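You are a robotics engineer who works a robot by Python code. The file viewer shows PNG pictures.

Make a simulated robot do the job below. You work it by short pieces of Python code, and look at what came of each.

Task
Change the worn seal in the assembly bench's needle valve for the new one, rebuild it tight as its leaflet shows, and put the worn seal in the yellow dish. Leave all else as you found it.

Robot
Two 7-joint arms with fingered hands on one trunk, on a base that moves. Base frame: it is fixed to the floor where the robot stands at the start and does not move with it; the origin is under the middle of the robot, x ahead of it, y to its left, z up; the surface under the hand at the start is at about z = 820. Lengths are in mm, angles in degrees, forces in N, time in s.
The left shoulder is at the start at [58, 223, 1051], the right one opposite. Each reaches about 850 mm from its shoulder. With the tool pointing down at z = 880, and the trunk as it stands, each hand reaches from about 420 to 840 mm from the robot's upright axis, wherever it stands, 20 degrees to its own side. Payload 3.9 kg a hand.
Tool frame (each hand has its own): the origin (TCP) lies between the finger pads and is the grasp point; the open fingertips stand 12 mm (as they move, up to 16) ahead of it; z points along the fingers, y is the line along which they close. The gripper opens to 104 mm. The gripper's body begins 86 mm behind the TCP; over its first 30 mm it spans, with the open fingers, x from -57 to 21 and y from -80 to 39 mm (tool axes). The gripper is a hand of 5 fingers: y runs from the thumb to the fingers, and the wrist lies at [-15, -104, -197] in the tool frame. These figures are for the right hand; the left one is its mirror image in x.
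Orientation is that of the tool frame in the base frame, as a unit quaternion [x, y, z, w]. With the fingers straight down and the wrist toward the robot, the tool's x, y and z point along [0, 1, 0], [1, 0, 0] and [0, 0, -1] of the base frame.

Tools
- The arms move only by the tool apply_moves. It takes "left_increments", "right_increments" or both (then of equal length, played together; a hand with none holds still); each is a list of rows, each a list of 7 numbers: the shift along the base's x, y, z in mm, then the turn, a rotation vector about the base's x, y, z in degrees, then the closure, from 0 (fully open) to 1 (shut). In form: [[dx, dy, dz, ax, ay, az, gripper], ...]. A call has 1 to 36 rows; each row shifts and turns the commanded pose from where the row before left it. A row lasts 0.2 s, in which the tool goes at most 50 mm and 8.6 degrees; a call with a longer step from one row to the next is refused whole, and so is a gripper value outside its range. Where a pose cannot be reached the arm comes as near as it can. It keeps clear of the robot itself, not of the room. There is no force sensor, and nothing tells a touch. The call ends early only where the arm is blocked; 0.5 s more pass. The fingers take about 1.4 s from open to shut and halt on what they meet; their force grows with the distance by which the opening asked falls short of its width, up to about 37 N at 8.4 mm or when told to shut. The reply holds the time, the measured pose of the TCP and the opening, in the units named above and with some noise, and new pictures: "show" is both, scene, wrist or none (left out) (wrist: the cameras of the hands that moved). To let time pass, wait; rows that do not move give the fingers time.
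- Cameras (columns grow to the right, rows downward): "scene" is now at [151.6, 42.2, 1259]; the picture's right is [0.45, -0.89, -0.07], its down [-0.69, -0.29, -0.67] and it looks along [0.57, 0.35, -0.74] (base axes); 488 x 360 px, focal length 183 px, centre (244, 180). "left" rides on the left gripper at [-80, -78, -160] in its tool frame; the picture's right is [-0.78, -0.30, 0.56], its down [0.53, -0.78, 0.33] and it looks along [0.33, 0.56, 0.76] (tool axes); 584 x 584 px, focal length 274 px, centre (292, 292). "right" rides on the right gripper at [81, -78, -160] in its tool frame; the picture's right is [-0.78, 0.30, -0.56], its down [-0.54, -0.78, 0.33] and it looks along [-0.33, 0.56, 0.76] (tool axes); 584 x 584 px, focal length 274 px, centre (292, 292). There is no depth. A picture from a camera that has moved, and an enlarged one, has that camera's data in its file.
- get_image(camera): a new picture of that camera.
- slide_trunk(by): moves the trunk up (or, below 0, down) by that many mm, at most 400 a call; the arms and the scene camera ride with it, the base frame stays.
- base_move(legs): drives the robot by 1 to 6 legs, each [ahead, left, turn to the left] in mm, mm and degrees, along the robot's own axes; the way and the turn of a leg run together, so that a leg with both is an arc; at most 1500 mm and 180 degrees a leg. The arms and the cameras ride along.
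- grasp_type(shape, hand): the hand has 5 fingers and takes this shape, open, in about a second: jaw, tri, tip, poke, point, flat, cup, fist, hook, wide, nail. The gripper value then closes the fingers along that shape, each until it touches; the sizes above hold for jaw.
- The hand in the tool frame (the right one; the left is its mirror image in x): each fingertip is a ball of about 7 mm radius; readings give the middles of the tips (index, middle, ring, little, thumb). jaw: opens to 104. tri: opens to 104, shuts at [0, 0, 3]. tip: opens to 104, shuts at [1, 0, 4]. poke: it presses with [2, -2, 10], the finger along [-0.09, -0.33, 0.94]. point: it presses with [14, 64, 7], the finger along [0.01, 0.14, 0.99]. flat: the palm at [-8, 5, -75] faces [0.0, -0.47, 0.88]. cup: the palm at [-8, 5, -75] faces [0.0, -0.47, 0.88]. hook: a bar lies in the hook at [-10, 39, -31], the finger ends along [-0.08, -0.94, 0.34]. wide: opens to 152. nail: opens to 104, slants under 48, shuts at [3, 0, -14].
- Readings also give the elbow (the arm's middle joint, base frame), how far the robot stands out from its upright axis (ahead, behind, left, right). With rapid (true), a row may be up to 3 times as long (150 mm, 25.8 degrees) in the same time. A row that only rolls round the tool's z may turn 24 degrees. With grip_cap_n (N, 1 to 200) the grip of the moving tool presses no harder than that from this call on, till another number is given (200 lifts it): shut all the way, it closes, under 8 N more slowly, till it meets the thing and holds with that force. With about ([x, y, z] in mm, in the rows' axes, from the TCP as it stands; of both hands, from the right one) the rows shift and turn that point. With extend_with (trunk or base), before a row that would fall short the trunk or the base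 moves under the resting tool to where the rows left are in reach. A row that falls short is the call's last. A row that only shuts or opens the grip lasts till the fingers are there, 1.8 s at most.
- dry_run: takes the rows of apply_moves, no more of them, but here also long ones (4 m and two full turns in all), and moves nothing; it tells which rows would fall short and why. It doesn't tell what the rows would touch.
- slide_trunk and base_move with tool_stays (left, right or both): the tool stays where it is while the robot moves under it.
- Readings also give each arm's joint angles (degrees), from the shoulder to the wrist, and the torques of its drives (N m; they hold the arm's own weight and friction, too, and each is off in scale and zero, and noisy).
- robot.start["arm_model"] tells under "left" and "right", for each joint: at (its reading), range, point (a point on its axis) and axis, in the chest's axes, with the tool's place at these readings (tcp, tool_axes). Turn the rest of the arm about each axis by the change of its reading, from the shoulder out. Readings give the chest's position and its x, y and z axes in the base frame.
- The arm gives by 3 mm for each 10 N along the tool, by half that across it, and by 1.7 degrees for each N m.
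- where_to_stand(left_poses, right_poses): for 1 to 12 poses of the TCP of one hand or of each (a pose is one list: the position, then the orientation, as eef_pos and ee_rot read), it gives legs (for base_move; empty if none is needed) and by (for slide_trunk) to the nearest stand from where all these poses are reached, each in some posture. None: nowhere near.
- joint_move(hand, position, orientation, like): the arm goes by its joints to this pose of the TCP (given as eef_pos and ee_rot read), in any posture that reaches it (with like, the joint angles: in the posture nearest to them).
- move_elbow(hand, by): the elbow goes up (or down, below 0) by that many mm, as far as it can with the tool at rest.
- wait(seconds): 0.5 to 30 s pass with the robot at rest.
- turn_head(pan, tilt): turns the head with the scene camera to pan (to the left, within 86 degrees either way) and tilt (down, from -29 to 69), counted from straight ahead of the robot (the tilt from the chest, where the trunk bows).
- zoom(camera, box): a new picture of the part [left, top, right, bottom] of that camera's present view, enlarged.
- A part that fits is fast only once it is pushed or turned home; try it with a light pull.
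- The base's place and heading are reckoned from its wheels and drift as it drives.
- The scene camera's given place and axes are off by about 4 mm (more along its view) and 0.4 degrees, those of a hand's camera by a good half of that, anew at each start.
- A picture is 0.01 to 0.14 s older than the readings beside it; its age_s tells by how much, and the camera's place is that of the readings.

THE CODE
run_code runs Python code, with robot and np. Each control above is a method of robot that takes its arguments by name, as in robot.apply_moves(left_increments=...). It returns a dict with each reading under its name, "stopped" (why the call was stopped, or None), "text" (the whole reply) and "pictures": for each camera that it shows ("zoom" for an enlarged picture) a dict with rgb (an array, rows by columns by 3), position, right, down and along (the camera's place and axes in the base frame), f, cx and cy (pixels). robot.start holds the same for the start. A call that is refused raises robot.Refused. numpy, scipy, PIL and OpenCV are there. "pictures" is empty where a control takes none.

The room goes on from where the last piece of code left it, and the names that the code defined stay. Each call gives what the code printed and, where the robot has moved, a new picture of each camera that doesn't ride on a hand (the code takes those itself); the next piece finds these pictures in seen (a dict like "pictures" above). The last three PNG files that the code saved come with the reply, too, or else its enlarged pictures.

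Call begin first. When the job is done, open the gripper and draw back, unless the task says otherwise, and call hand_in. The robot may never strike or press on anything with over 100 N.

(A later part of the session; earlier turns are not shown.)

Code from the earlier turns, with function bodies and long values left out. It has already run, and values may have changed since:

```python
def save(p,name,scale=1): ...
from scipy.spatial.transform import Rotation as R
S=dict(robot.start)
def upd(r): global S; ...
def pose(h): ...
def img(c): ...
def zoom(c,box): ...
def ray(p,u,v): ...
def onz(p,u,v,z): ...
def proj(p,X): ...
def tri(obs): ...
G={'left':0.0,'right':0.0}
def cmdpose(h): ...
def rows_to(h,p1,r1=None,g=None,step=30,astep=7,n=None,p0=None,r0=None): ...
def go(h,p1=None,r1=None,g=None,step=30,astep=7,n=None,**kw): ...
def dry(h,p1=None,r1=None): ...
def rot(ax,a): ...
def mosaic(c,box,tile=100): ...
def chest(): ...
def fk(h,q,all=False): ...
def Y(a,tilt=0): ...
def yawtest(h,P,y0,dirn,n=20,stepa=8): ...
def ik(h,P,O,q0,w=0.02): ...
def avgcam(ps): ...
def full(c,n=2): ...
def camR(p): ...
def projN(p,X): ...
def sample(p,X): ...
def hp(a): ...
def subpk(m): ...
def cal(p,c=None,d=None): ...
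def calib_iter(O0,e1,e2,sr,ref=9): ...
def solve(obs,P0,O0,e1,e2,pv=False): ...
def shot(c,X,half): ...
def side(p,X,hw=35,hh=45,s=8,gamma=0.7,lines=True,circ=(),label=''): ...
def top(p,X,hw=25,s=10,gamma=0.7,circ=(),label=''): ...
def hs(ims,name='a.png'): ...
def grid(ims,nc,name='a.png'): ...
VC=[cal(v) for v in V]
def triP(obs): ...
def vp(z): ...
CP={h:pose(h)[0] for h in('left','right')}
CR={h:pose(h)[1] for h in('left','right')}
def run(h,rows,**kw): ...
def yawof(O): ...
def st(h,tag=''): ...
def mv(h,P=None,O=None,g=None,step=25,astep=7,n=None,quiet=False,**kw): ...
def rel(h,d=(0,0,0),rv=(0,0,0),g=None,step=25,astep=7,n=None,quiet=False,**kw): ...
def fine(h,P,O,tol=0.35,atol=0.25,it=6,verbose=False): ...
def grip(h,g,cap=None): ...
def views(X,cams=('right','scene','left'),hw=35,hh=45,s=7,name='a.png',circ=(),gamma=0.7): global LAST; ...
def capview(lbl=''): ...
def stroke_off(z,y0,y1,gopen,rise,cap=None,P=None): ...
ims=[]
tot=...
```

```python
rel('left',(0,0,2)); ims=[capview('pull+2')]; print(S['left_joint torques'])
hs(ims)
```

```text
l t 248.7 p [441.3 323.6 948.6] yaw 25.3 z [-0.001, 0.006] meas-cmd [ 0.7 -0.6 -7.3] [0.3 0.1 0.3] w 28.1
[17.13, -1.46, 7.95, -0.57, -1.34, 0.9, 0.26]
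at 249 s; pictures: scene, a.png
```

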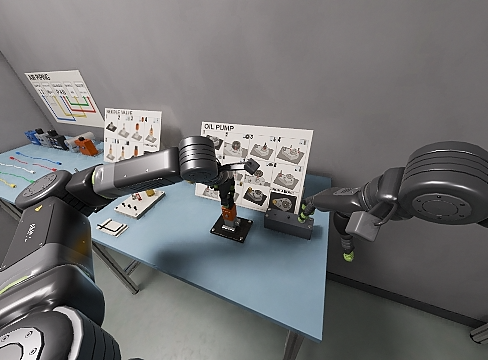

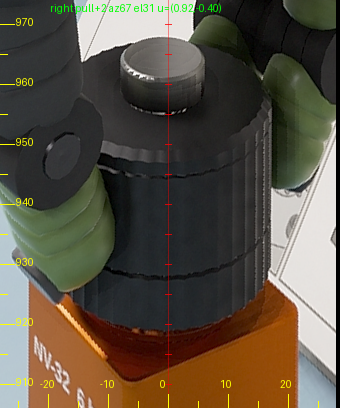

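```python
rel('left',(0,0,-2),quiet=True)
ims=[]
for k in range(2):
    rel('left',(0,0,-3.0),quiet=True)
    stroke_off(950.5+0.6*k,-95,25,0.42,0.6,cap=15); tot+=120
    z0=pose('left')[0][2]; t0=np.array(S['left_joint torques'])
    ims.append(capview(str(tot)))
    rel('left',(0,0,4)); ims.append(capview('pull')); t1=np.array(S['left_joint torques']); print(t0,t1)
    if pose('left')[0][2]-z0>2.4 or t1[0]<14.5: break
hs(ims)
```

```text
l t 254.9 p [441.8 322.3 945.6] yaw -95.3 z [0.004, -0.008] meas-cmd [ 1.2 -1.9 -5.4] [-0.5 -0.2 -0.3] w 59.6
grip 1.0 w 29.8 [[-10.1, 20.6, 3.6], [8.7, 20.0, 4.0], [0.4, -23.8, 2.5]]
 l t 261.0 p [441.1 324.  947.5] yaw 25.3 z [0.008, 0.002] meas-cmd [ 0.5 -0.2 -4.1] [ 0.1 -0.5  0.3] w 27.1
 l t 261.5 p [441.  323.9 949.7] yaw 24.9 z [0.008, 0.005] meas-cmd [ 0.4 -0.3 -5.9] [ 0.3 -0.4 -0.1] w 27.0
[12.7 -0.7  5.6  1.  -0.2  0.4  0.1] [12.   1.4  5.2 -0.3 -0.4  0.1  0.1]
at 262 s; pictures: scene, a.png
```

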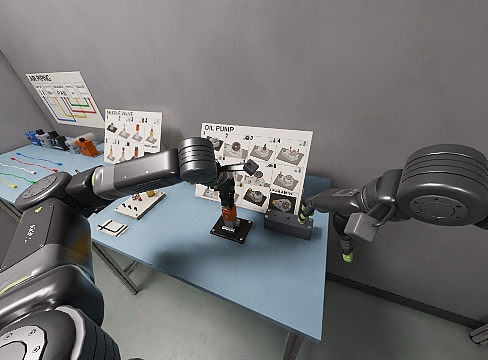

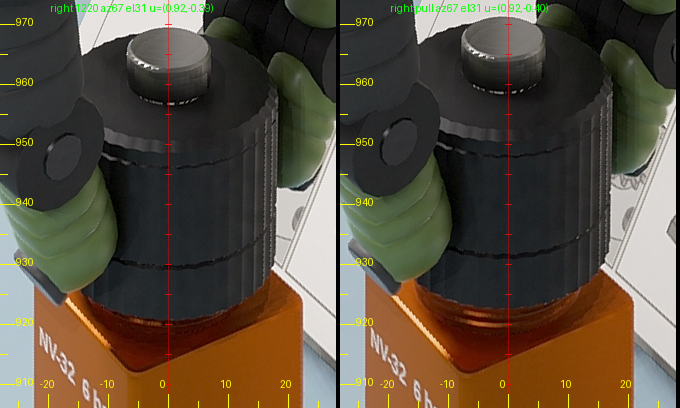

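```python
rel('left',(0,0,12),step=3)
i1=views(vp(945),('right','scene'),hw=30,hh=45,s=6,name=None)
rel('left',(0,0,25),step=4)
i2=views(vp(945),('right','scene'),hw=30,hh=45,s=6,name=None)
hs(i1+i2)
```

```text
l t 262.8 p [442.1 323.9 963.6] yaw 25.1 z [0.005, 0.004] meas-cmd [ 1.5 -0.3 -4. ] [ 0.2 -0.3  0.1] w 26.2
 l t 264.7 p [443.  322.1 987.1] yaw 25.1 z [0.005, 0.004] meas-cmd [ 2.4 -2.1 -5.5] [ 0.2 -0.3  0.1] w 25.9
at 265 s; pictures: scene, a.png
```

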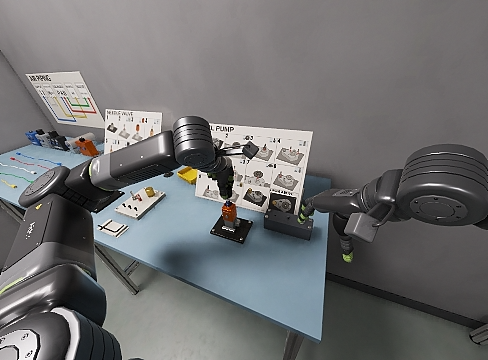

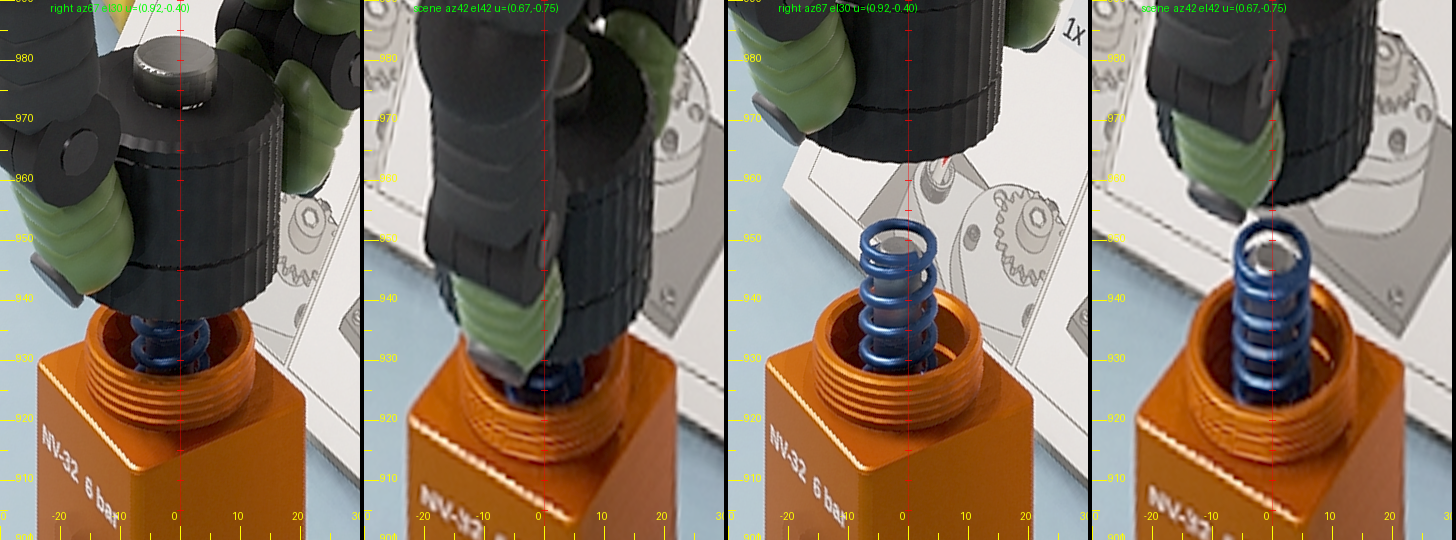

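```python
def anchor(h='left'):
    CP[h],CR[h]=pose(h)
rel('left',(0,0,15)); anchor(); BI=np.zeros(3)
CAPXY=np.array([410,480.])
mv('left',np.r_[CAPXY,1000],Y(-20))
mv('left',np.r_[CAPXY,850],Y(-20))
print(S['left_joint angles'],S['left_elbow'],S['chest position'])
views(np.r_[CAPXY,840],hw=35,hh=40);
```

```text
l t 265.5 p [ 441.3  322.9 1003.7] yaw 25.1 z [0.004, 0.002] meas-cmd [ 0.7 -1.3 -3.9] [ 0.1 -0.2  0.1] w 25.9
 l t 267.6 p [ 409.7  481.3 1000.3] yaw -19.8 z [0.002, 0.001] meas-cmd [-0.3  1.3  0.3] [ 0.1 -0.1  0.2] w 27.5
 l t 269.3 p [407.8 480.7 849.2] yaw -19.8 z [0.002, 0.001] meas-cmd [-2.2  0.7 -0.8] [ 0.1 -0.1  0.2] w 27.2
[81.4, 101.5, -77.2, 109.0, 101.2, -48.5, -16.0] [13.8, 548.0, 1078.4] [16.2, 1.7, 1063.8]
at 269 s; pictures: scene, a.png
```

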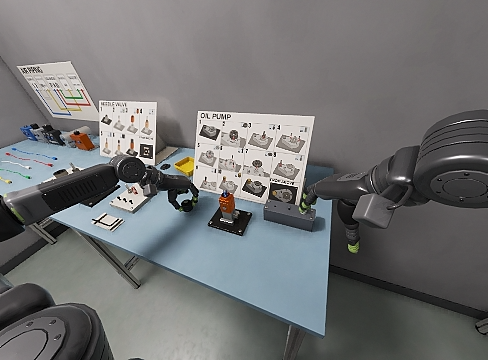

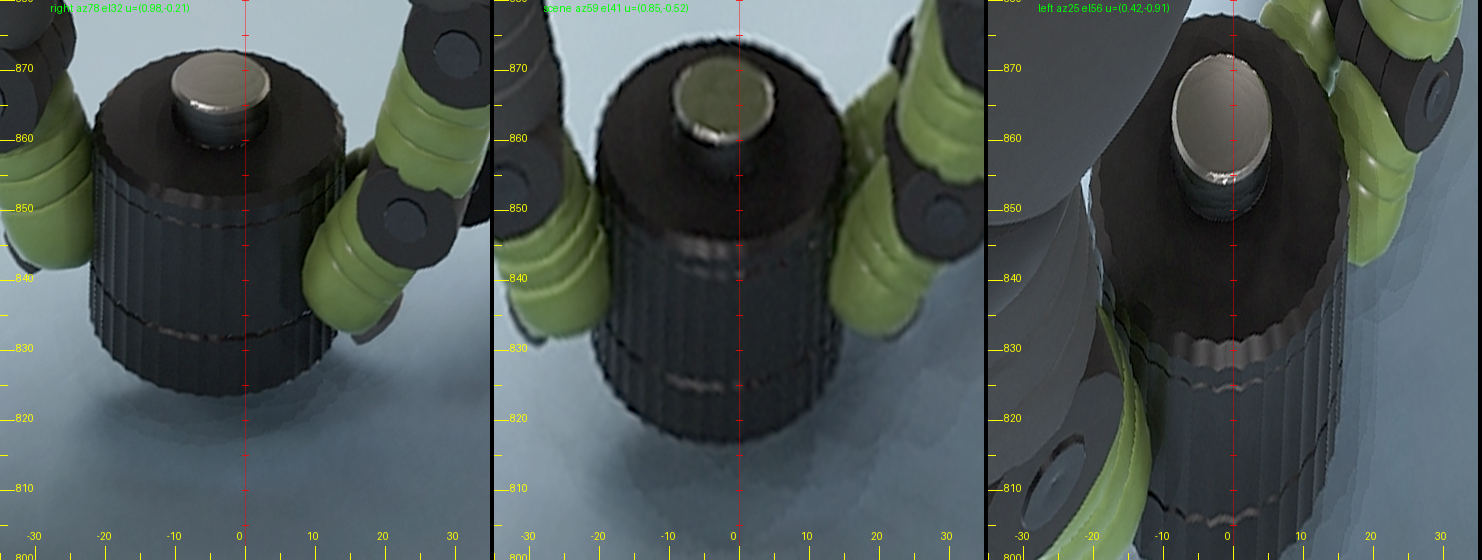

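```python
def jac(h):
    q=np.array(S[h+'_joint angles']); cp,cR=chest(); P,O=fk(h,q); J=np.zeros((6,7))
    for i in range(7):
        qq=q.copy(); qq[i]+=0.1; p,o=fk(h,qq)
        J[:3,i]=cR@(p-P)/1000/np.radians(0.1); J[3:,i]=cR@R.from_matrix(o@O.T).as_rotvec()/np.radians(0.1)
    return J
def tq(h='left'): return np.array(S[h+'_joint torques'])
def force(t0,h='left'):
    """force that the hand puts on the world, relative to the torques t0"""
    J=jac(h)[:3]; w=1/np.array([1,1,.7,.7,.3,.3,.15])
    return np.linalg.lstsq((J*w).T,(tq(h)-t0)*w,rcond=None)[0]
def descend(zmin,step=1.5,fmax=6,h='left',t0=None,verbose=True):
    if t0 is None:
        rel(h,(0,0,-step),quiet=True); t0=tq(h)
    while CP[h][2]-step>=zmin-1e-6:
        r=rel(h,(0,0,-step),quiet=True); F=force(t0,h)
        if verbose: print('cmd z %.1f'%CP[h][2],'p',pose(h)[0],'F',F,'w',S[h+'_grip_width'])
        if r['stopped'] or F[2]<-fmax: return True,t0
    return False,t0
descend(831,1.5,6)
views(np.r_[CAPXY,835],hw=35,hh=35);
```

```text
cmd z 847.0 p [409.6 480.9 845.4] F [ 1.3 -0.1 -1. ] w 26.5
cmd z 845.5 p [408.3 480.4 843.2] F [ 1.5 -0.2 -1.1] w 26.5
cmd z 844.0 p [408.8 479.4 843. ] F [-0.6  0.5  1.2] w 26.5
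cmd z 842.5 p [409.4 480.3 842. ] F [0.2 0.2 0.2] w 26.5
cmd z 841.0 p [408.8 480.4 839.6] F [ 1.6 -0.3 -1.4] w 26.5
cmd z 839.5 p [409.4 480.5 839. ] F [ 0.9  0.1 -0.8] w 26.5
cmd z 838.0 p [409.5 480.1 836.1] F [ 0.8 -0.5 -1.5] w 26.6
cmd z 836.5 p [410.3 479.8 836.8] F [ 1.5 -0.7 -3.1] w 27.5
cmd z 835.0 p [410.2 479.4 836.5] F [ 0.1 -1.5 -4.6] w 26.4
cmd z 833.5 p [410.2 479.6 836.3] F [ 1.7 -0.7 -7.1] w 26.4
at 276 s; pictures: scene, a.png
```

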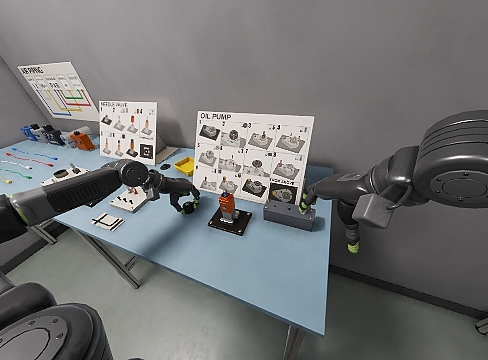

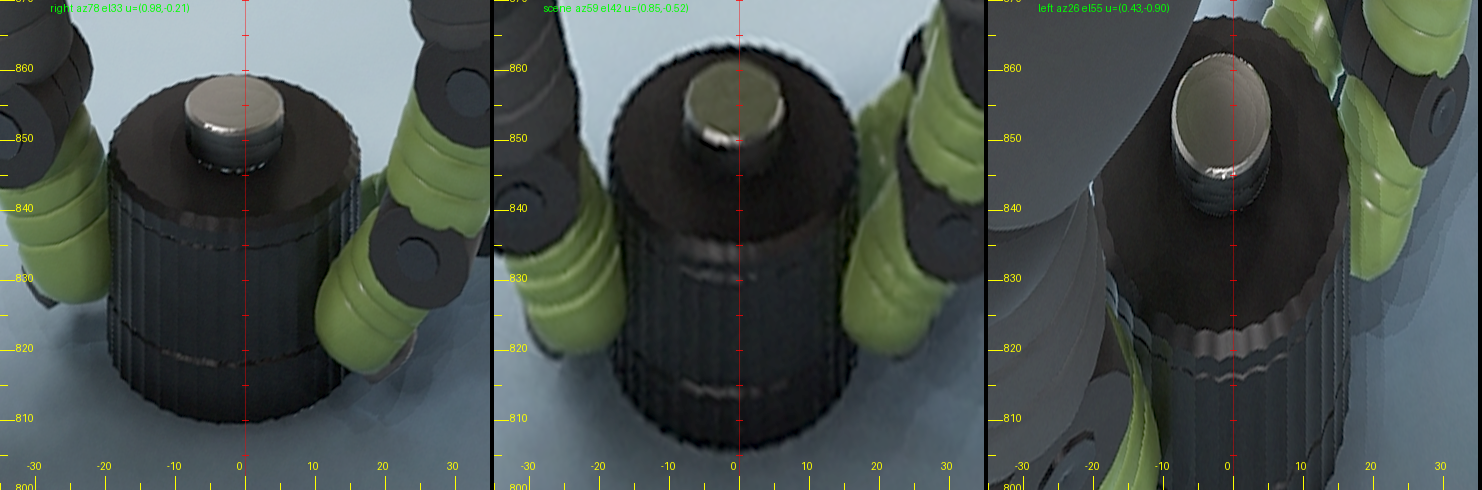

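```python
rel('left',(0,0,2),quiet=True)
grip('left',0.42)
rel('left',(0,0,50),step=12); rel('left',(0,0,110)); anchor()
upd(robot.grasp_type(shape='tip',hand='left')); G['left']=0
mv('left',vp(1000),Y(-45),g=0.7)
mv('left',vp(968),Y(-45),step=10)
print(S['left_joint angles'],S['left_fingertips'])
views(vp(945),hw=30,hh=35,s=9);
```

```text
grip 0.42 w 59.8 [[-9.4, 36.9, 3.9], [8.3, 36.9, 4.3], [0.6, -38.1, 3.3]]
 l t 279.4 p [409.1 478.9 885.6] yaw -19.7 z [0.002, 0.004] meas-cmd [-0.9 -1.1  0.1] [ 0.2 -0.1  0.3] w 60.1
 l t 280.8 p [408.5 479.5 994.6] yaw -19.7 z [0.002, 0.001] meas-cmd [-1.5 -0.5 -0.9] [ 0.1 -0.1  0.3] w 60.1
 l t 284.0 p [ 442.6  324.7 1001. ] yaw -45.3 z [-0.002, 0.006] meas-cmd [1.4 0.8 1. ] [ 0.3  0.1 -0.3] w 32.1
 l t 285.0 p [441.9 325.  969.8] yaw -45.2 z [-0.003, 0.003] meas-cmd [0.7 1.1 1.8] [ 0.2  0.2 -0.2] w 32.1
[88.2, 79.4, -54.8, 111.6, 104.5, -77.1, -11.5] [[0.0, 22.6, 3.8], [8.7, -4.2, -46.9], [25.8, -6.5, -54.9], [35.8, -8.1, -61.9], [0.1, -24.2, 2.5]]
at 285 s; pictures: scene, a.png
```

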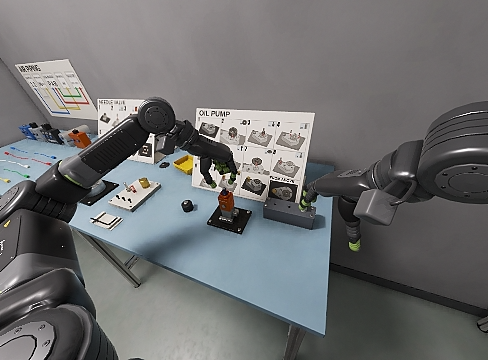

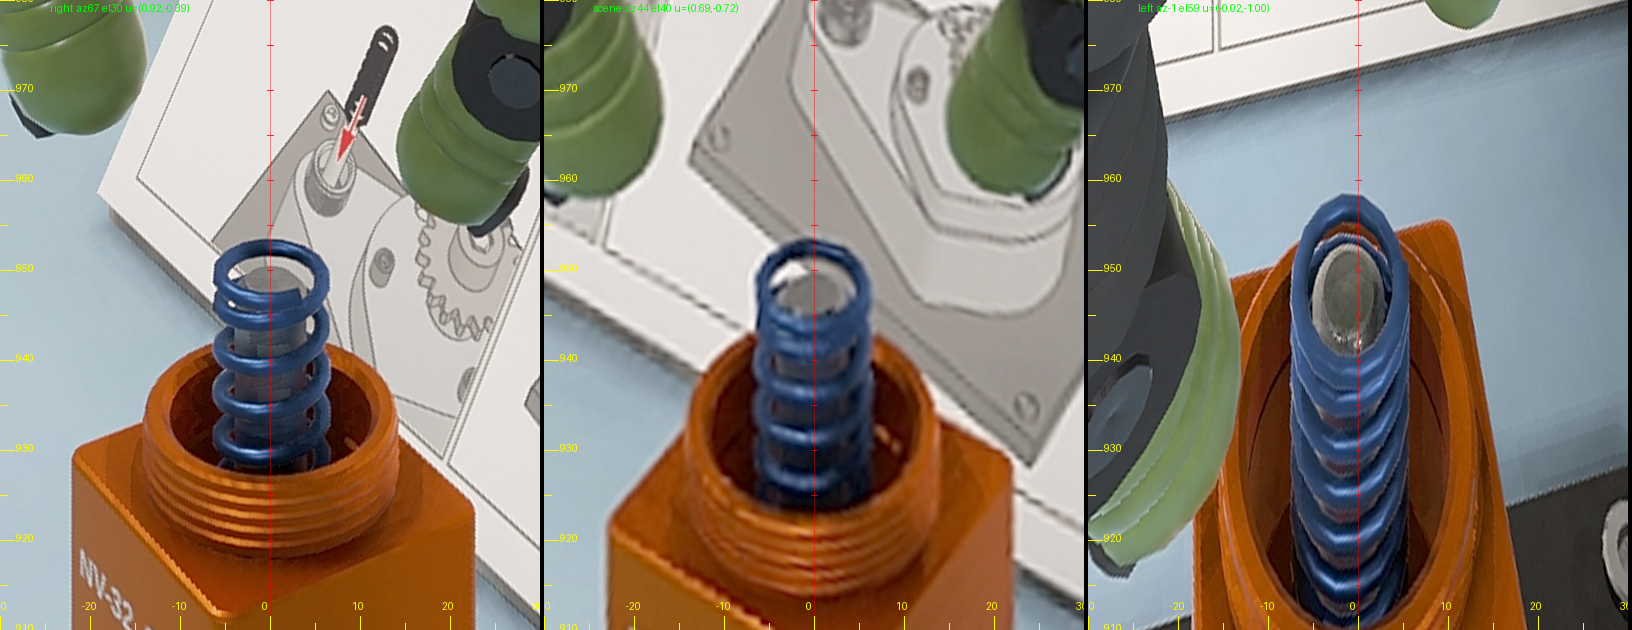

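```python
mv('left',vp(947.5)+[-0.3,0,0],Y(-45),step=5)
grip('left',0.78)
st('left')
views(vp(945),hw=30,hh=30,s=9);
```

```text
l t 286.6 p [442.7 324.6 948.3] yaw -45.3 z [-0.002, 0.006] meas-cmd [1.8 0.7 0.8] [ 0.3  0.1 -0.3] w 32.1
grip 0.78 w 21.7 [[0.1, 16.6, 4.1], [8.6, -3.7, -48.2], [-0.6, -17.9, 2.0]]
 l t 287.9 p [442.8 324.7 948.5] yaw -45.3 z [-0.002, 0.006] meas-cmd [1.9 0.8 1. ] [ 0.3  0.1 -0.3] w 21.7
at 288 s; pictures: scene, a.png
```

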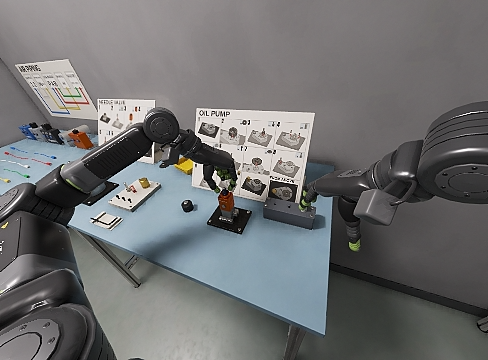

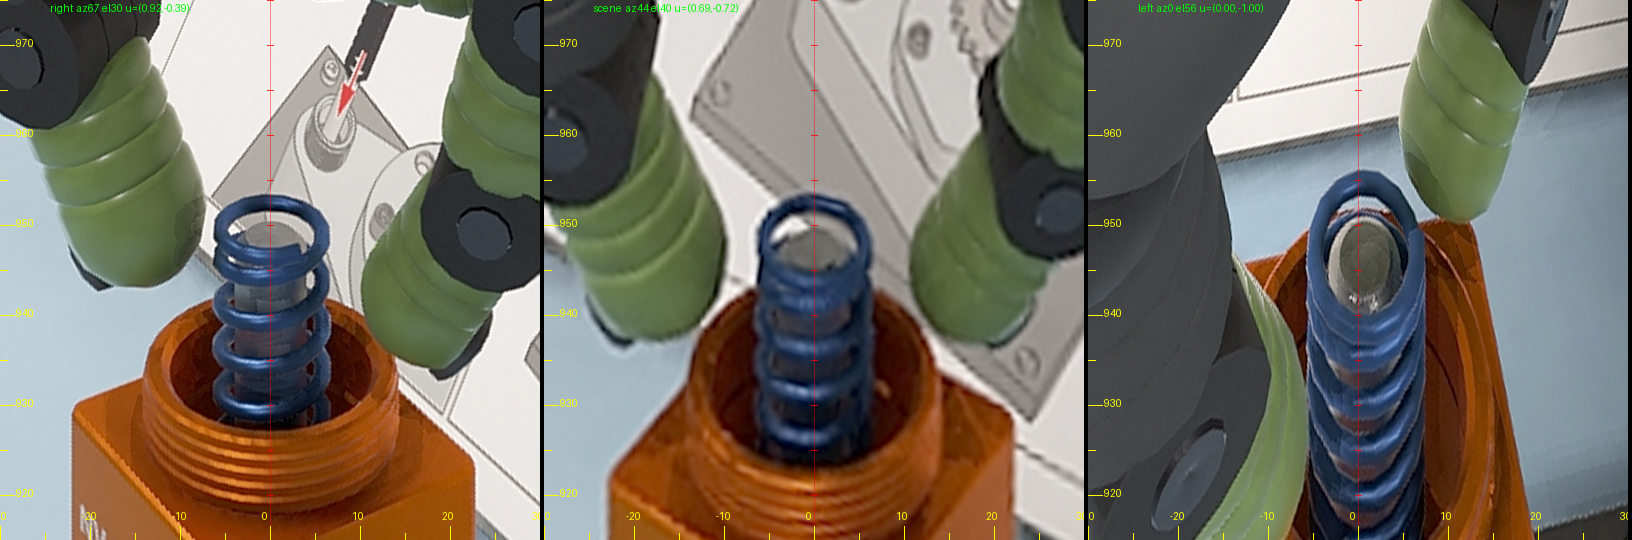

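```python
rel('left',(-1.8,-1.8,-0.7))
views(vp(945),hw=30,hh=30,s=9);
```

```text
l t 288.7 p [440.4 323.4 945.9] yaw -45.2 z [-0.002, 0.006] meas-cmd [ 1.3  1.3 -0.9] [ 0.3  0.1 -0.2] w 22.6
at 289 s; pictures: scene, a.png
```

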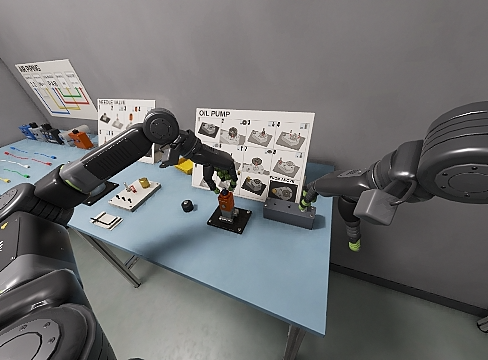

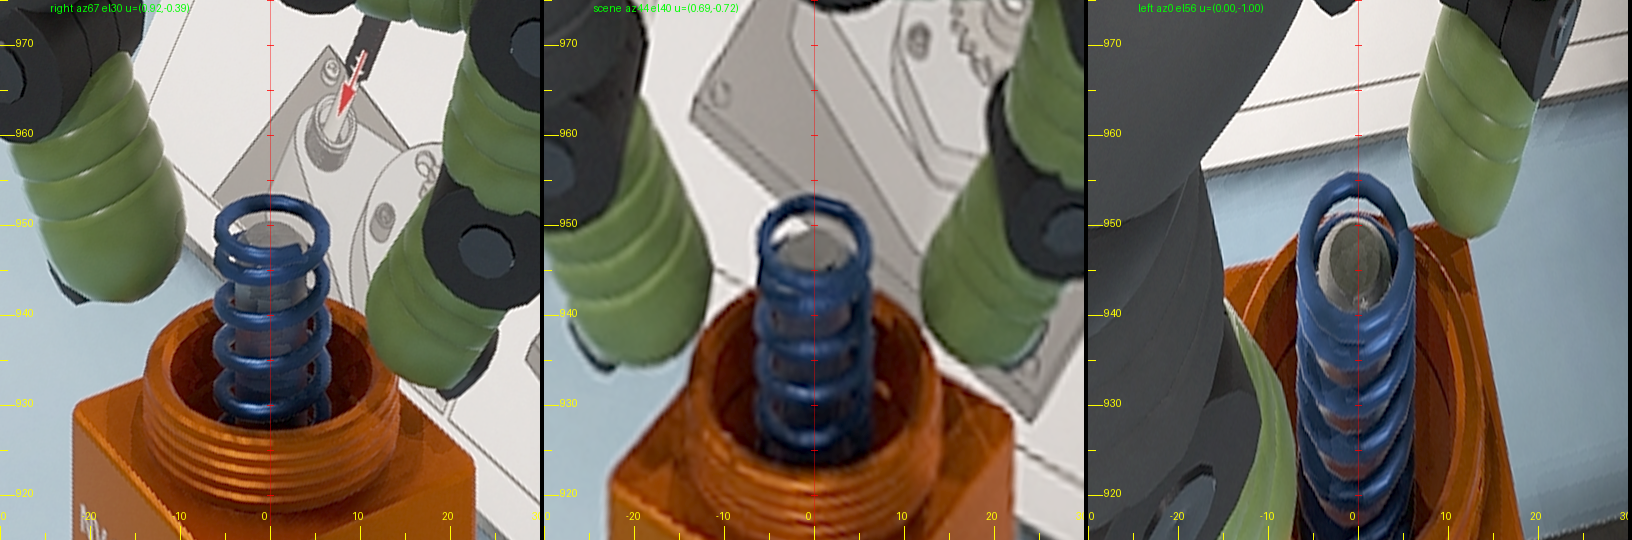

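```python
grip('left',1.0,cap=7); st('left'); t0=tq()
i1=views(vp(945),hw=25,hh=30,s=9,name=None)
rel('left',(0,0,15),step=2.5); print(force(t0))
i2=views(vp(945),hw=25,hh=30,s=9,name=None)
grid(i1+i2,3)
```

```text
grip 1.0 w 11.2 [[-0.6, 10.4, 3.9], [8.4, -3.6, -52.7], [-0.3, -12.7, 2.0]]
 l t 290.0 p [440.4 323.1 945.8] yaw -45.3 z [-0.002, 0.006] meas-cmd [ 1.3  1.  -1. ] [ 0.3  0.1 -0.3] w 11.2
 l t 291.6 p [442.  324.2 961.1] yaw -45.2 z [-0.002, 0.006] meas-cmd [ 2.9  2.1 -0.7] [ 0.3  0.1 -0.2] w 11.1
[ 1.  -0.7 -0.3]
at 292 s; pictures: scene, a.png
```

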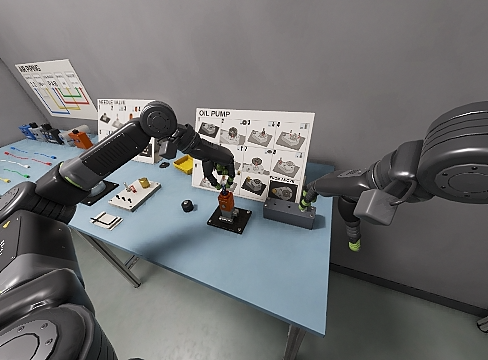

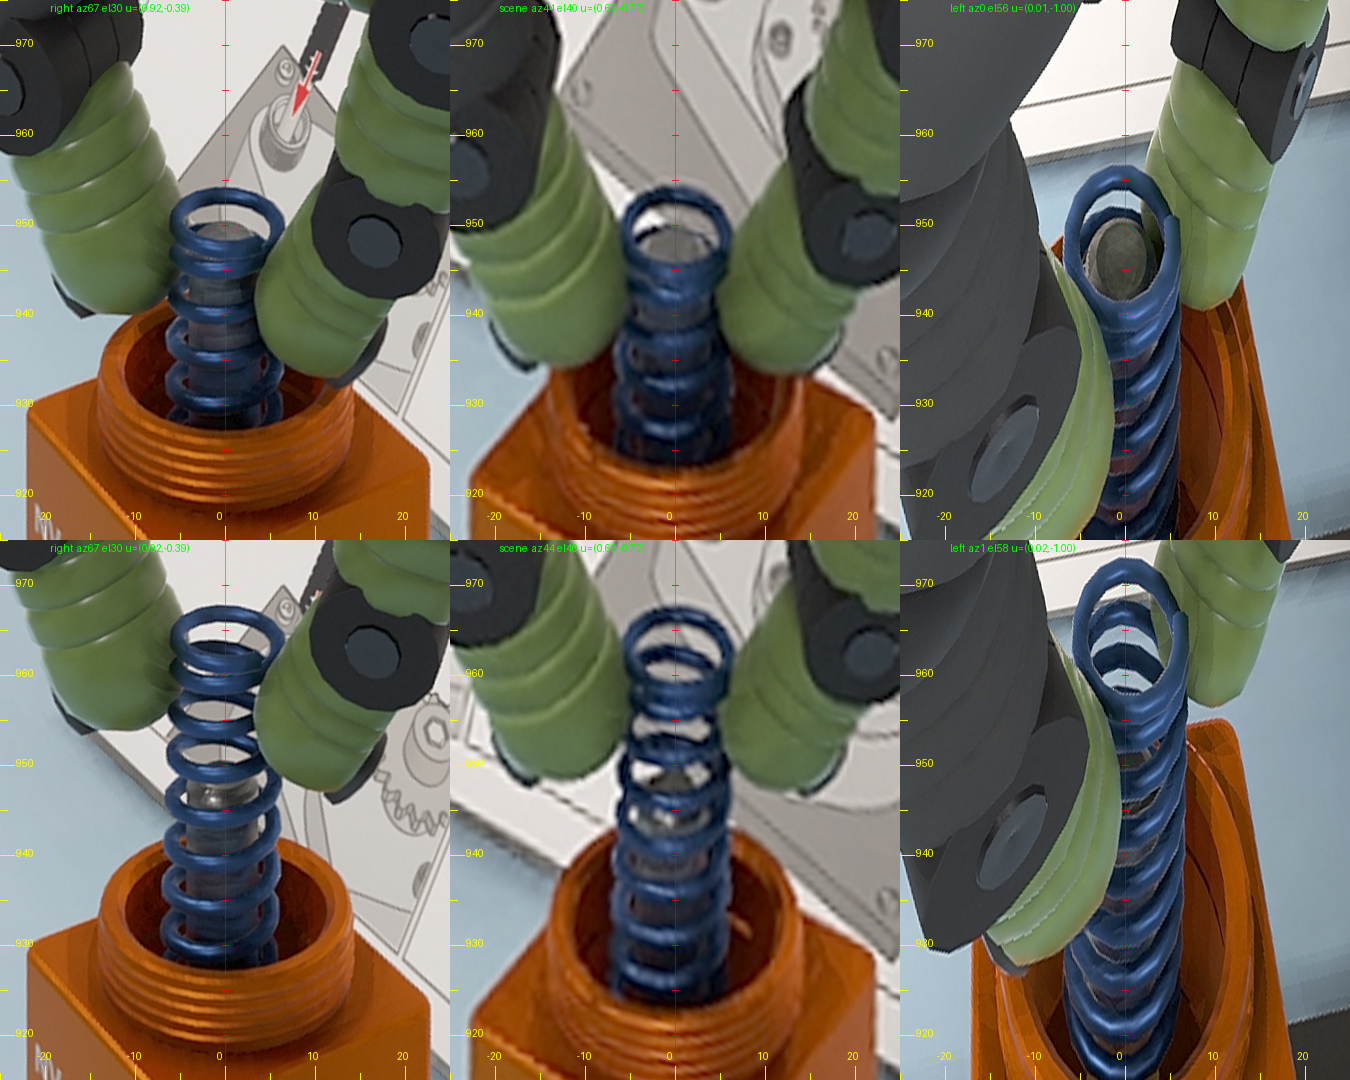

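```python
rel('left',(-0.7,-0.5,15),step=2.5); print(force(t0))
i1=views(vp(955),hw=22,hh=38,s=8,name=None)
rel('left',(0,0,17),step=2.5); print(force(t0))
i2=views(vp(968),hw=22,hh=38,s=8,name=None)
grid(i1+i2,3)
```

```text
l t 293.3 p [440.4 322.1 978.5] yaw -45.3 z [-0.002, 0.006] meas-cmd [2.  0.5 1.7] [ 0.3  0.1 -0.3] w 8.8
[ 1.1 -1.1 -0.3]
 l t 295.0 p [440.3 322.7 993.7] yaw -45.3 z [-0.002, 0.004] meas-cmd [ 1.9  1.1 -0.1] [ 0.2  0.1 -0.3] w 8.7
[ 1.2 -1.4 -0.6]
at 295 s; pictures: scene, a.png
```

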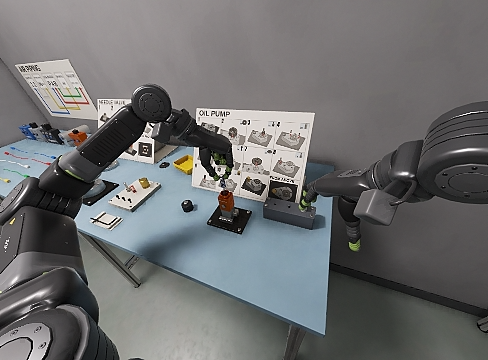

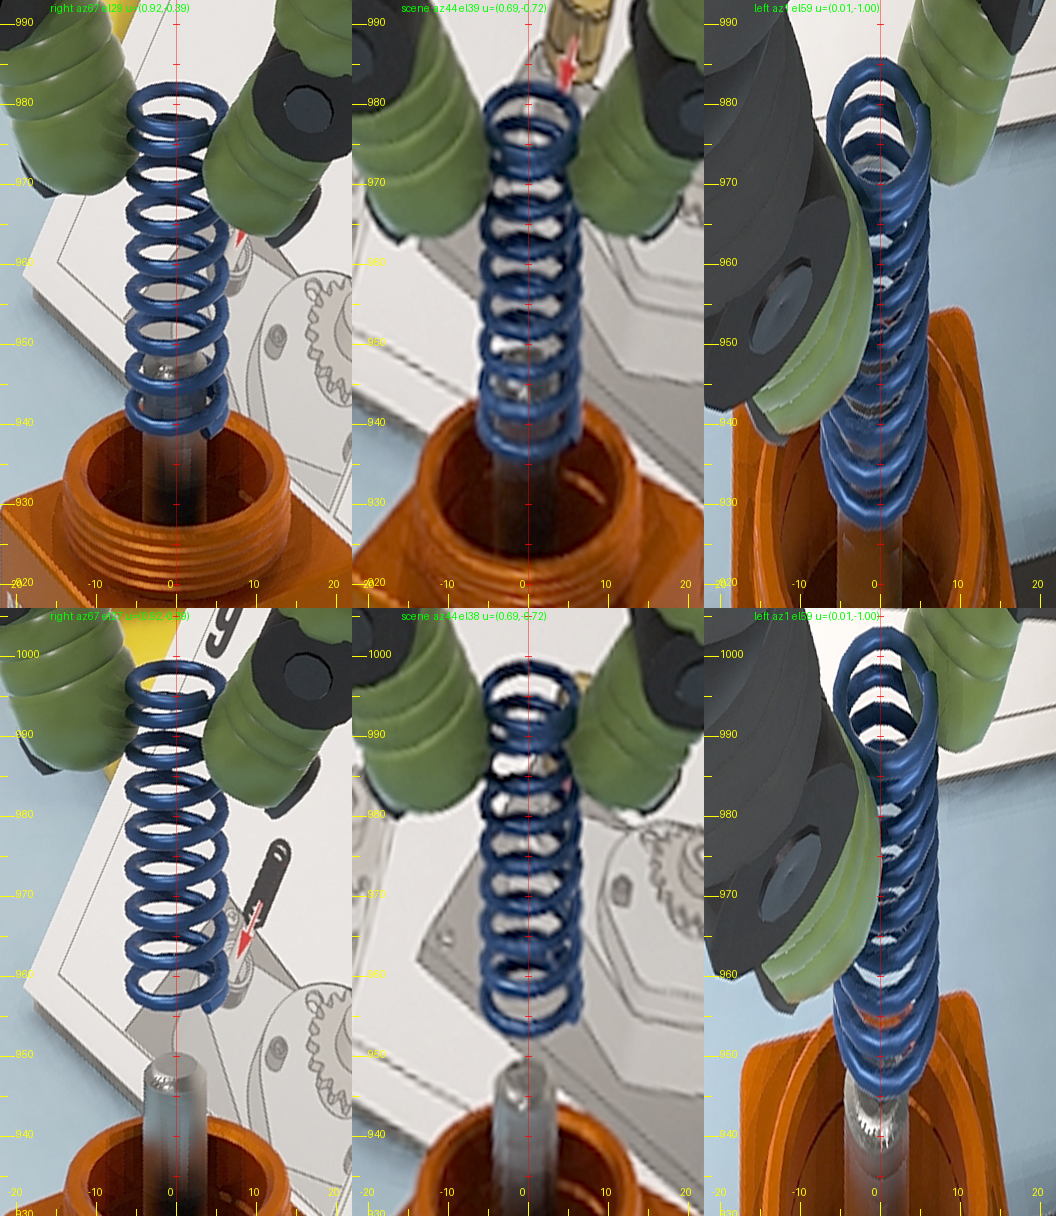

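```python
rel('left',(0,0,15))
PEG=np.array([534,165,872.]);HOLE=np.array([527,206,862.]);NS=np.array([541,124,886.])
ks=(3,6,7,12,13,14)
grid([top(VC[k],X,15,8,circ=[r],label=str(k)) for X,r in((PEG,3.5),(HOLE,3),(NS,8)) for k in ks],6)
def rpose(campos,O): return np.array(campos,float)-O.apply([81,-78,-160])
for cpos,O in [([450,-110,1040],Y(75,10)),([450,-110,1010],Y(70,20)),([420,-90,1030],Y(65,10))]:
    print(rpose(cpos,O)); dry('right',rpose(cpos,O),O)
```

```text
l t 295.8 p [ 440.3  323.2 1010. ] yaw -45.3 z [-0.003, 0.003] meas-cmd [1.9 1.6 1.2] [ 0.2  0.2 -0.3] w 8.7
[555.3 -29.9 896. ]
right hand would fall short: row 2, 3, 4 (row 2: joint 7 at its end (1 is at the shoulder); short by 14.0 mm and 1.0 degrees; another posture of the arm reaches the last pose; with extend_with the robot looks for a place from which the rows are in reach)
right fingertips at the last pose, as now bent (base frame): [[565.0, 27.0, 904.0], [581.0, 23.0, 903.0], [598.0, 18.0, 907.0], [611.0, 9.0, 925.0], [541.0, -86.0, 885.0]]
[569.9 -17.4 886.3]
right hand would fall short: row 3, 4, 5 (row 3: joint 7 at its end (1 is at the shoulder); short by 19.0 mm and 2.0 degrees; another posture of the arm reaches the last pose; with extend_with the robot looks for a place from which the rows are in reach)
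right fingertips at the last pose, as now bent (base frame): [[583.0, 36.0, 904.0], [600.0, 32.0, 903.0], [615.0, 25.0, 907.0], [627.0, 12.0, 924.0], [551.0, -69.0, 865.0]]
[537.6 -29.4 886. ]
right hand would fall short: row 3, 4 (row 3: joint 7 at its end (1 is at the shoulder); short by 10.0 mm and 1.0 degrees; another posture of the arm reaches the last pose; with extend_with the robot looks for a place from which the rows are in reach)
right fingertips at the last pose, as now bent (base frame): [[557.0, 25.0, 894.0], [572.0, 19.0, 893.0], [588.0, 11.0, 897.0], [599.0, 0.0, 915.0], [513.0, -82.0, 875.0]]
at 296 s; pictures: scene, a.png
```

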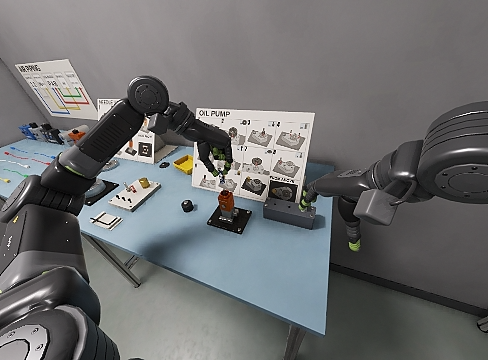

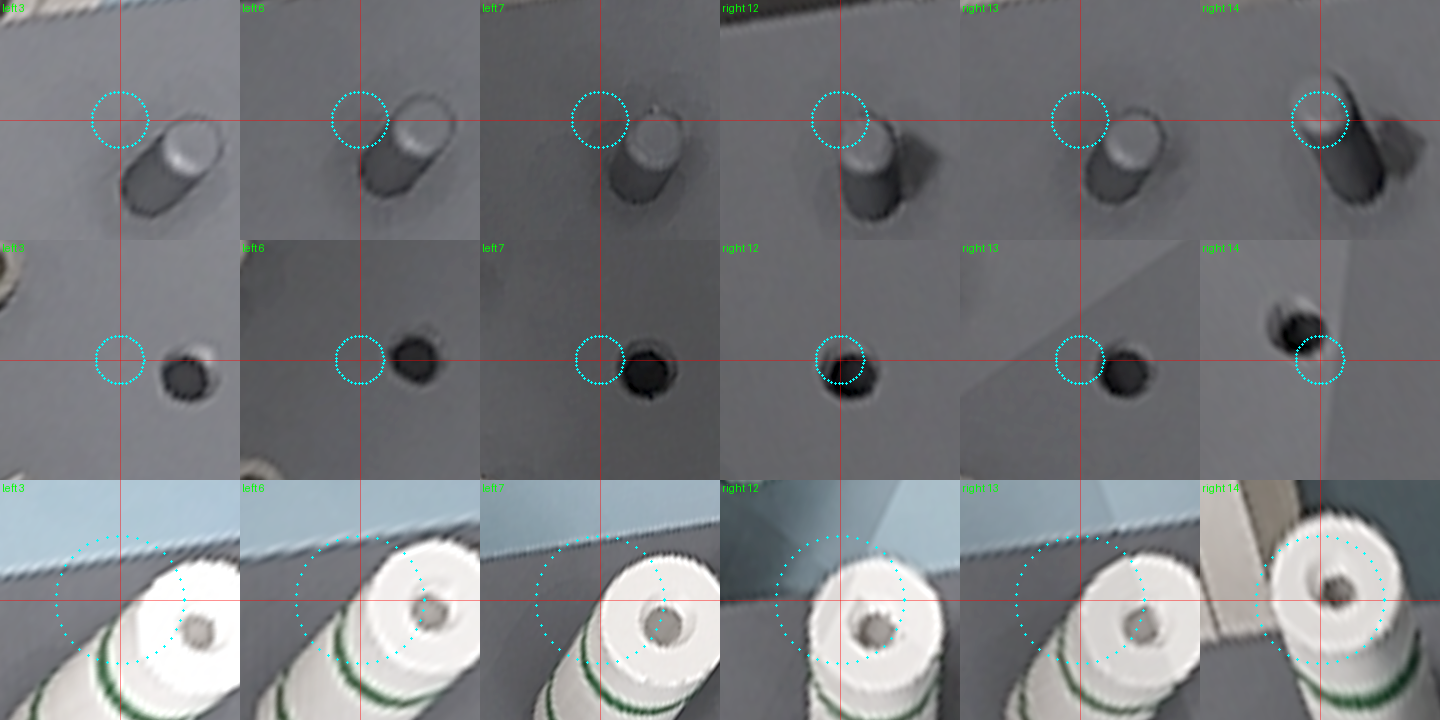

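```python
def t3(X,offs,s=8):
    P,e=triP([(VC[k],X+[dv/s,-du/s,0]) for k,(du,dv) in zip(ks,offs)]); print(P,e); return P
PEG=t3(PEG,[(73,-23),(65,-2),(57,-18),(28,-23),(56,-19),(1,16)])
HOLE=t3(HOLE,[(70,-14),(58,5),(48,-9),(8,-11),(47,-10),(-24,35)])
NS=t3(NS,[(83,-25),(75,-4),(65,-20),(37,-22),(65,-19),(15,20)])
def rview(cpos,O,X):
    d=O.inv().apply(np.array(X)-cpos); rr=np.array([-0.78,0.30,-0.56]);dd=np.array([-0.54,-0.78,0.33]);al=np.array([-0.33,0.56,0.76])
    return 292+274*np.array([d@rr,d@dd])/(d@al)
for cpos,O in [([440,-110,1030],Y(55,10)),([440,-110,1020],Y(50,20)),([420,-90,1030],Y(55,0)),([450,-110,1030],Y(60,0))]:
    print(rpose(cpos,O),rview(np.array(cpos),O,PEG),rview(np.array(cpos),O,HOLE+[0,0,70])); dry('right',rpose(cpos,O),O)
print(S['right_joint angles'])
```

```text
[527.3 160.6 879.2] [0.9 1.4 0.7 1.4 0.3 0.4]
[520.4 202.1 871.5] [1.  1.2 0.9 1.5 0.4 0.6]
[534.1 119.3 892.8] [1.  1.3 0.4 1.2 0.3 0.6]
[566.3 -70.8 886. ] [182.5 111.4] [192.9   7.9]
right hand would fall short: row 5 (row 5: joint 7 at its end (1 is at the shoulder); short by 41.0 mm and 2.0 degrees; another posture of the arm reaches the last pose; with extend_with the robot looks for a place from which the rows are in reach)
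right fingertips at the last pose, as now bent (base frame): [[595.0, -21.0, 894.0], [609.0, -29.0, 893.0], [623.0, -40.0, 897.0], [632.0, -53.0, 916.0], [533.0, -119.0, 875.0]]
[584.3 -64.  896.3] [126.4 135.8] [130.9  34.7]
every row is in reach
right fingertips at the last pose, as now bent (base frame): [[616.0, -18.0, 914.0], [630.0, -28.0, 913.0], [642.0, -40.0, 917.0], [648.0, -56.0, 934.0], [549.0, -106.0, 875.0]]
[531.1 -72.6 870. ] [238.5  81.7] [255.9 -39.5]
every row is in reach
right fingertips at the last pose, as now bent (base frame): [[559.0, -22.0, 868.0], [574.0, -31.0, 867.0], [588.0, -41.0, 871.0], [599.0, -51.0, 890.0], [497.0, -122.0, 869.0]]
[559.1 -83.  870. ] [229.5  68.2] [249.5 -52.8]
right hand would fall short: row 4, 5 (row 4: joint 7 at its end (1 is at the shoulder); short by 38.0 mm and 0.0 degrees; another posture of the arm reaches the last pose; with extend_with the robot looks for a place from which the rows are in reach)
right fingertips at the last pose, as now bent (base frame): [[583.0, -30.0, 868.0], [598.0, -38.0, 867.0], [613.0, -46.0, 871.0], [625.0, -55.0, 890.0], [530.0, -134.0, 869.0]]
[124.7, 26.3, -94.3, 111.8, -83.2, 54.2, -152.1]
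at 296 s; pictures: scene
```

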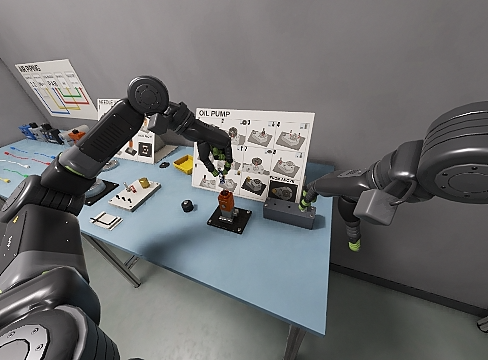

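```python
anchor('right'); RV_VALVE=(np.array([420,50,980.]),Y(62))
RV_RACK=(np.array([580,-64,900.]),Y(50,20))
mv('right',[480,-50,970],Y(52,10)); mv('right',*RV_RACK)
print(S['right_joint angles'])
anchor()
mv('left',[500,220,1000],Y(-45))
mv('left',PEG+[0,0,36+20],Y(-45),step=15)
print(S['left_joint angles'])
views(PEG+[0,0,25],hw=30,hh=45,s=8);
```

```text
r t 298.2 p [481.  -51.8 969.7] yaw 52.0 z [0.105, 0.133] meas-cmd [ 1.  -1.8 -0.3] [-0.2  0.1  0. ] w 104.0
 r t 299.6 p [580.2 -66.5 901.4] yaw 50.1 z [0.216, 0.261] meas-cmd [ 0.2 -2.5  1.4] [-0.1  0.2  0.1] w 104.0
[105.9, 45.4, -98.7, 102.1, -97.0, 28.8, -167.3]
 l t 301.2 p [500.1 215.3 998.8] yaw -45.1 z [-0.003, -0.003] meas-cmd [ 0.1 -4.7 -1.2] [-0.2  0.2 -0.1] w 8.7
 l t 303.8 p [526.2 158.4 933.7] yaw -45.1 z [-0.003, -0.003] meas-cmd [-1.1 -2.2 -1.5] [-0.2  0.2 -0.1] w 11.6
[90.9, 50.1, -63.4, 106.2, 84.2, -74.0, 9.3]
at 304 s; pictures: scene, a.png
```

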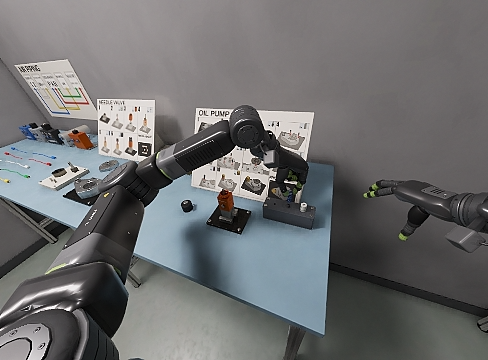

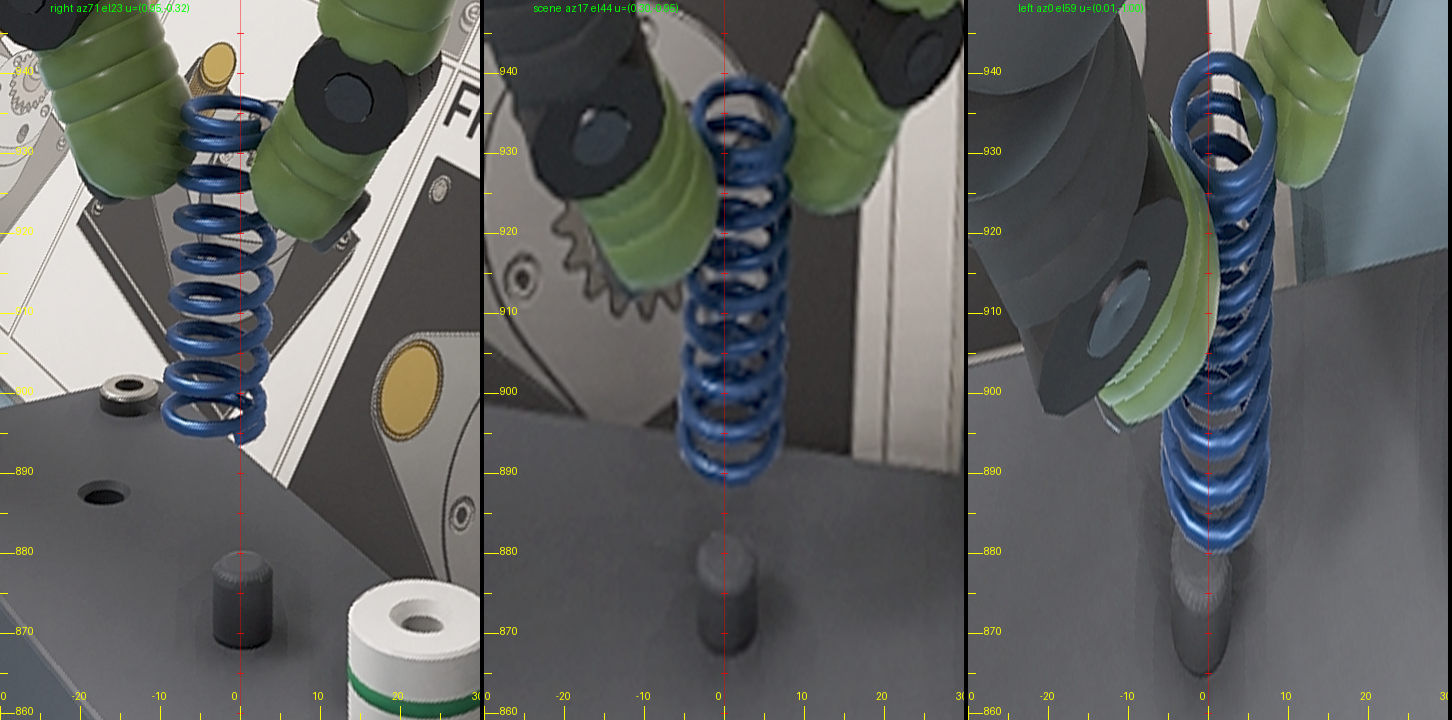

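```python
def uvec(p,X):
    d=np.array(X)-p['position']; az=np.arctan2(d[1],d[0]); return np.array([np.sin(az),-np.cos(az)])
def sol(X,**off):
    A=np.array([uvec(LAST[c],X) for c in off]); b=np.array(list(off.values()),float)
    x=np.linalg.lstsq(A,b,rcond=None)[0]; print('offset',x,'resid',A@x-b); return x
rel('left',(2.5,2.7,-6),(-1.6,-3.2,0),n=3)
rel('left',(0,0,-5),n=3)
views(PEG+[0,0,20],hw=22,hh=38,s=10);
```

```text
l t 305.0 p [527.3 161.3 928.2] yaw -45.1 z [0.053, -0.034] meas-cmd [-2.5 -2.  -1. ] [-0.4  0.2 -0. ] w 11.6
 l t 305.9 p [529.3 162.2 923.3] yaw -45.1 z [0.053, -0.034] meas-cmd [-0.5 -1.1 -0.9] [-0.4  0.2 -0. ] w 11.6
at 306 s; pictures: scene, a.png
```

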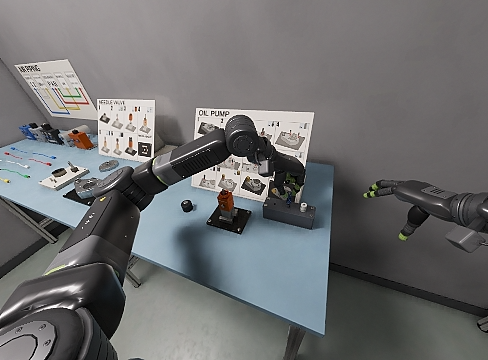

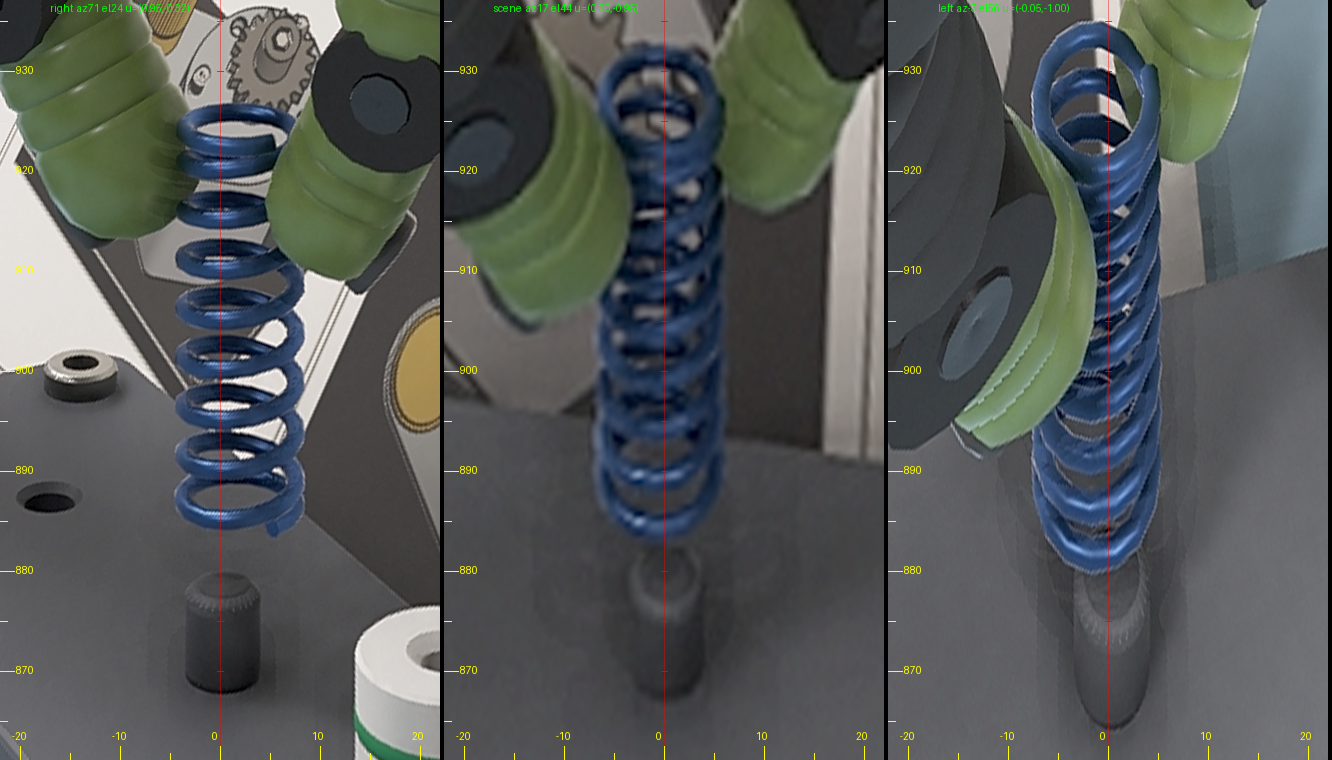

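```python
d=sol(PEG,right=1.75,scene=-0.9,left=-1.55)
rel('left',(-0.8*d[0],-0.8*d[1],-2),n=2); rel('left',(0,0,-2.5),n=2)
views(PEG+[0,0,8],hw=18,hh=24,s=12);
```

```text
offset [2.3 1.5] resid [-0.   0.1 -0.1]
 l t 306.6 p [527.8 163.1 920.3] yaw -45.1 z [0.053, -0.034] meas-cmd [-0.2  1.  -1.9] [-0.4  0.2 -0. ] w 11.6
 l t 307.5 p [527.1 162.1 918.5] yaw -45.1 z [0.053, -0.034] meas-cmd [-0.9  0.  -1.2] [-0.4  0.2 -0. ] w 11.6
at 308 s; pictures: scene, a.png
```

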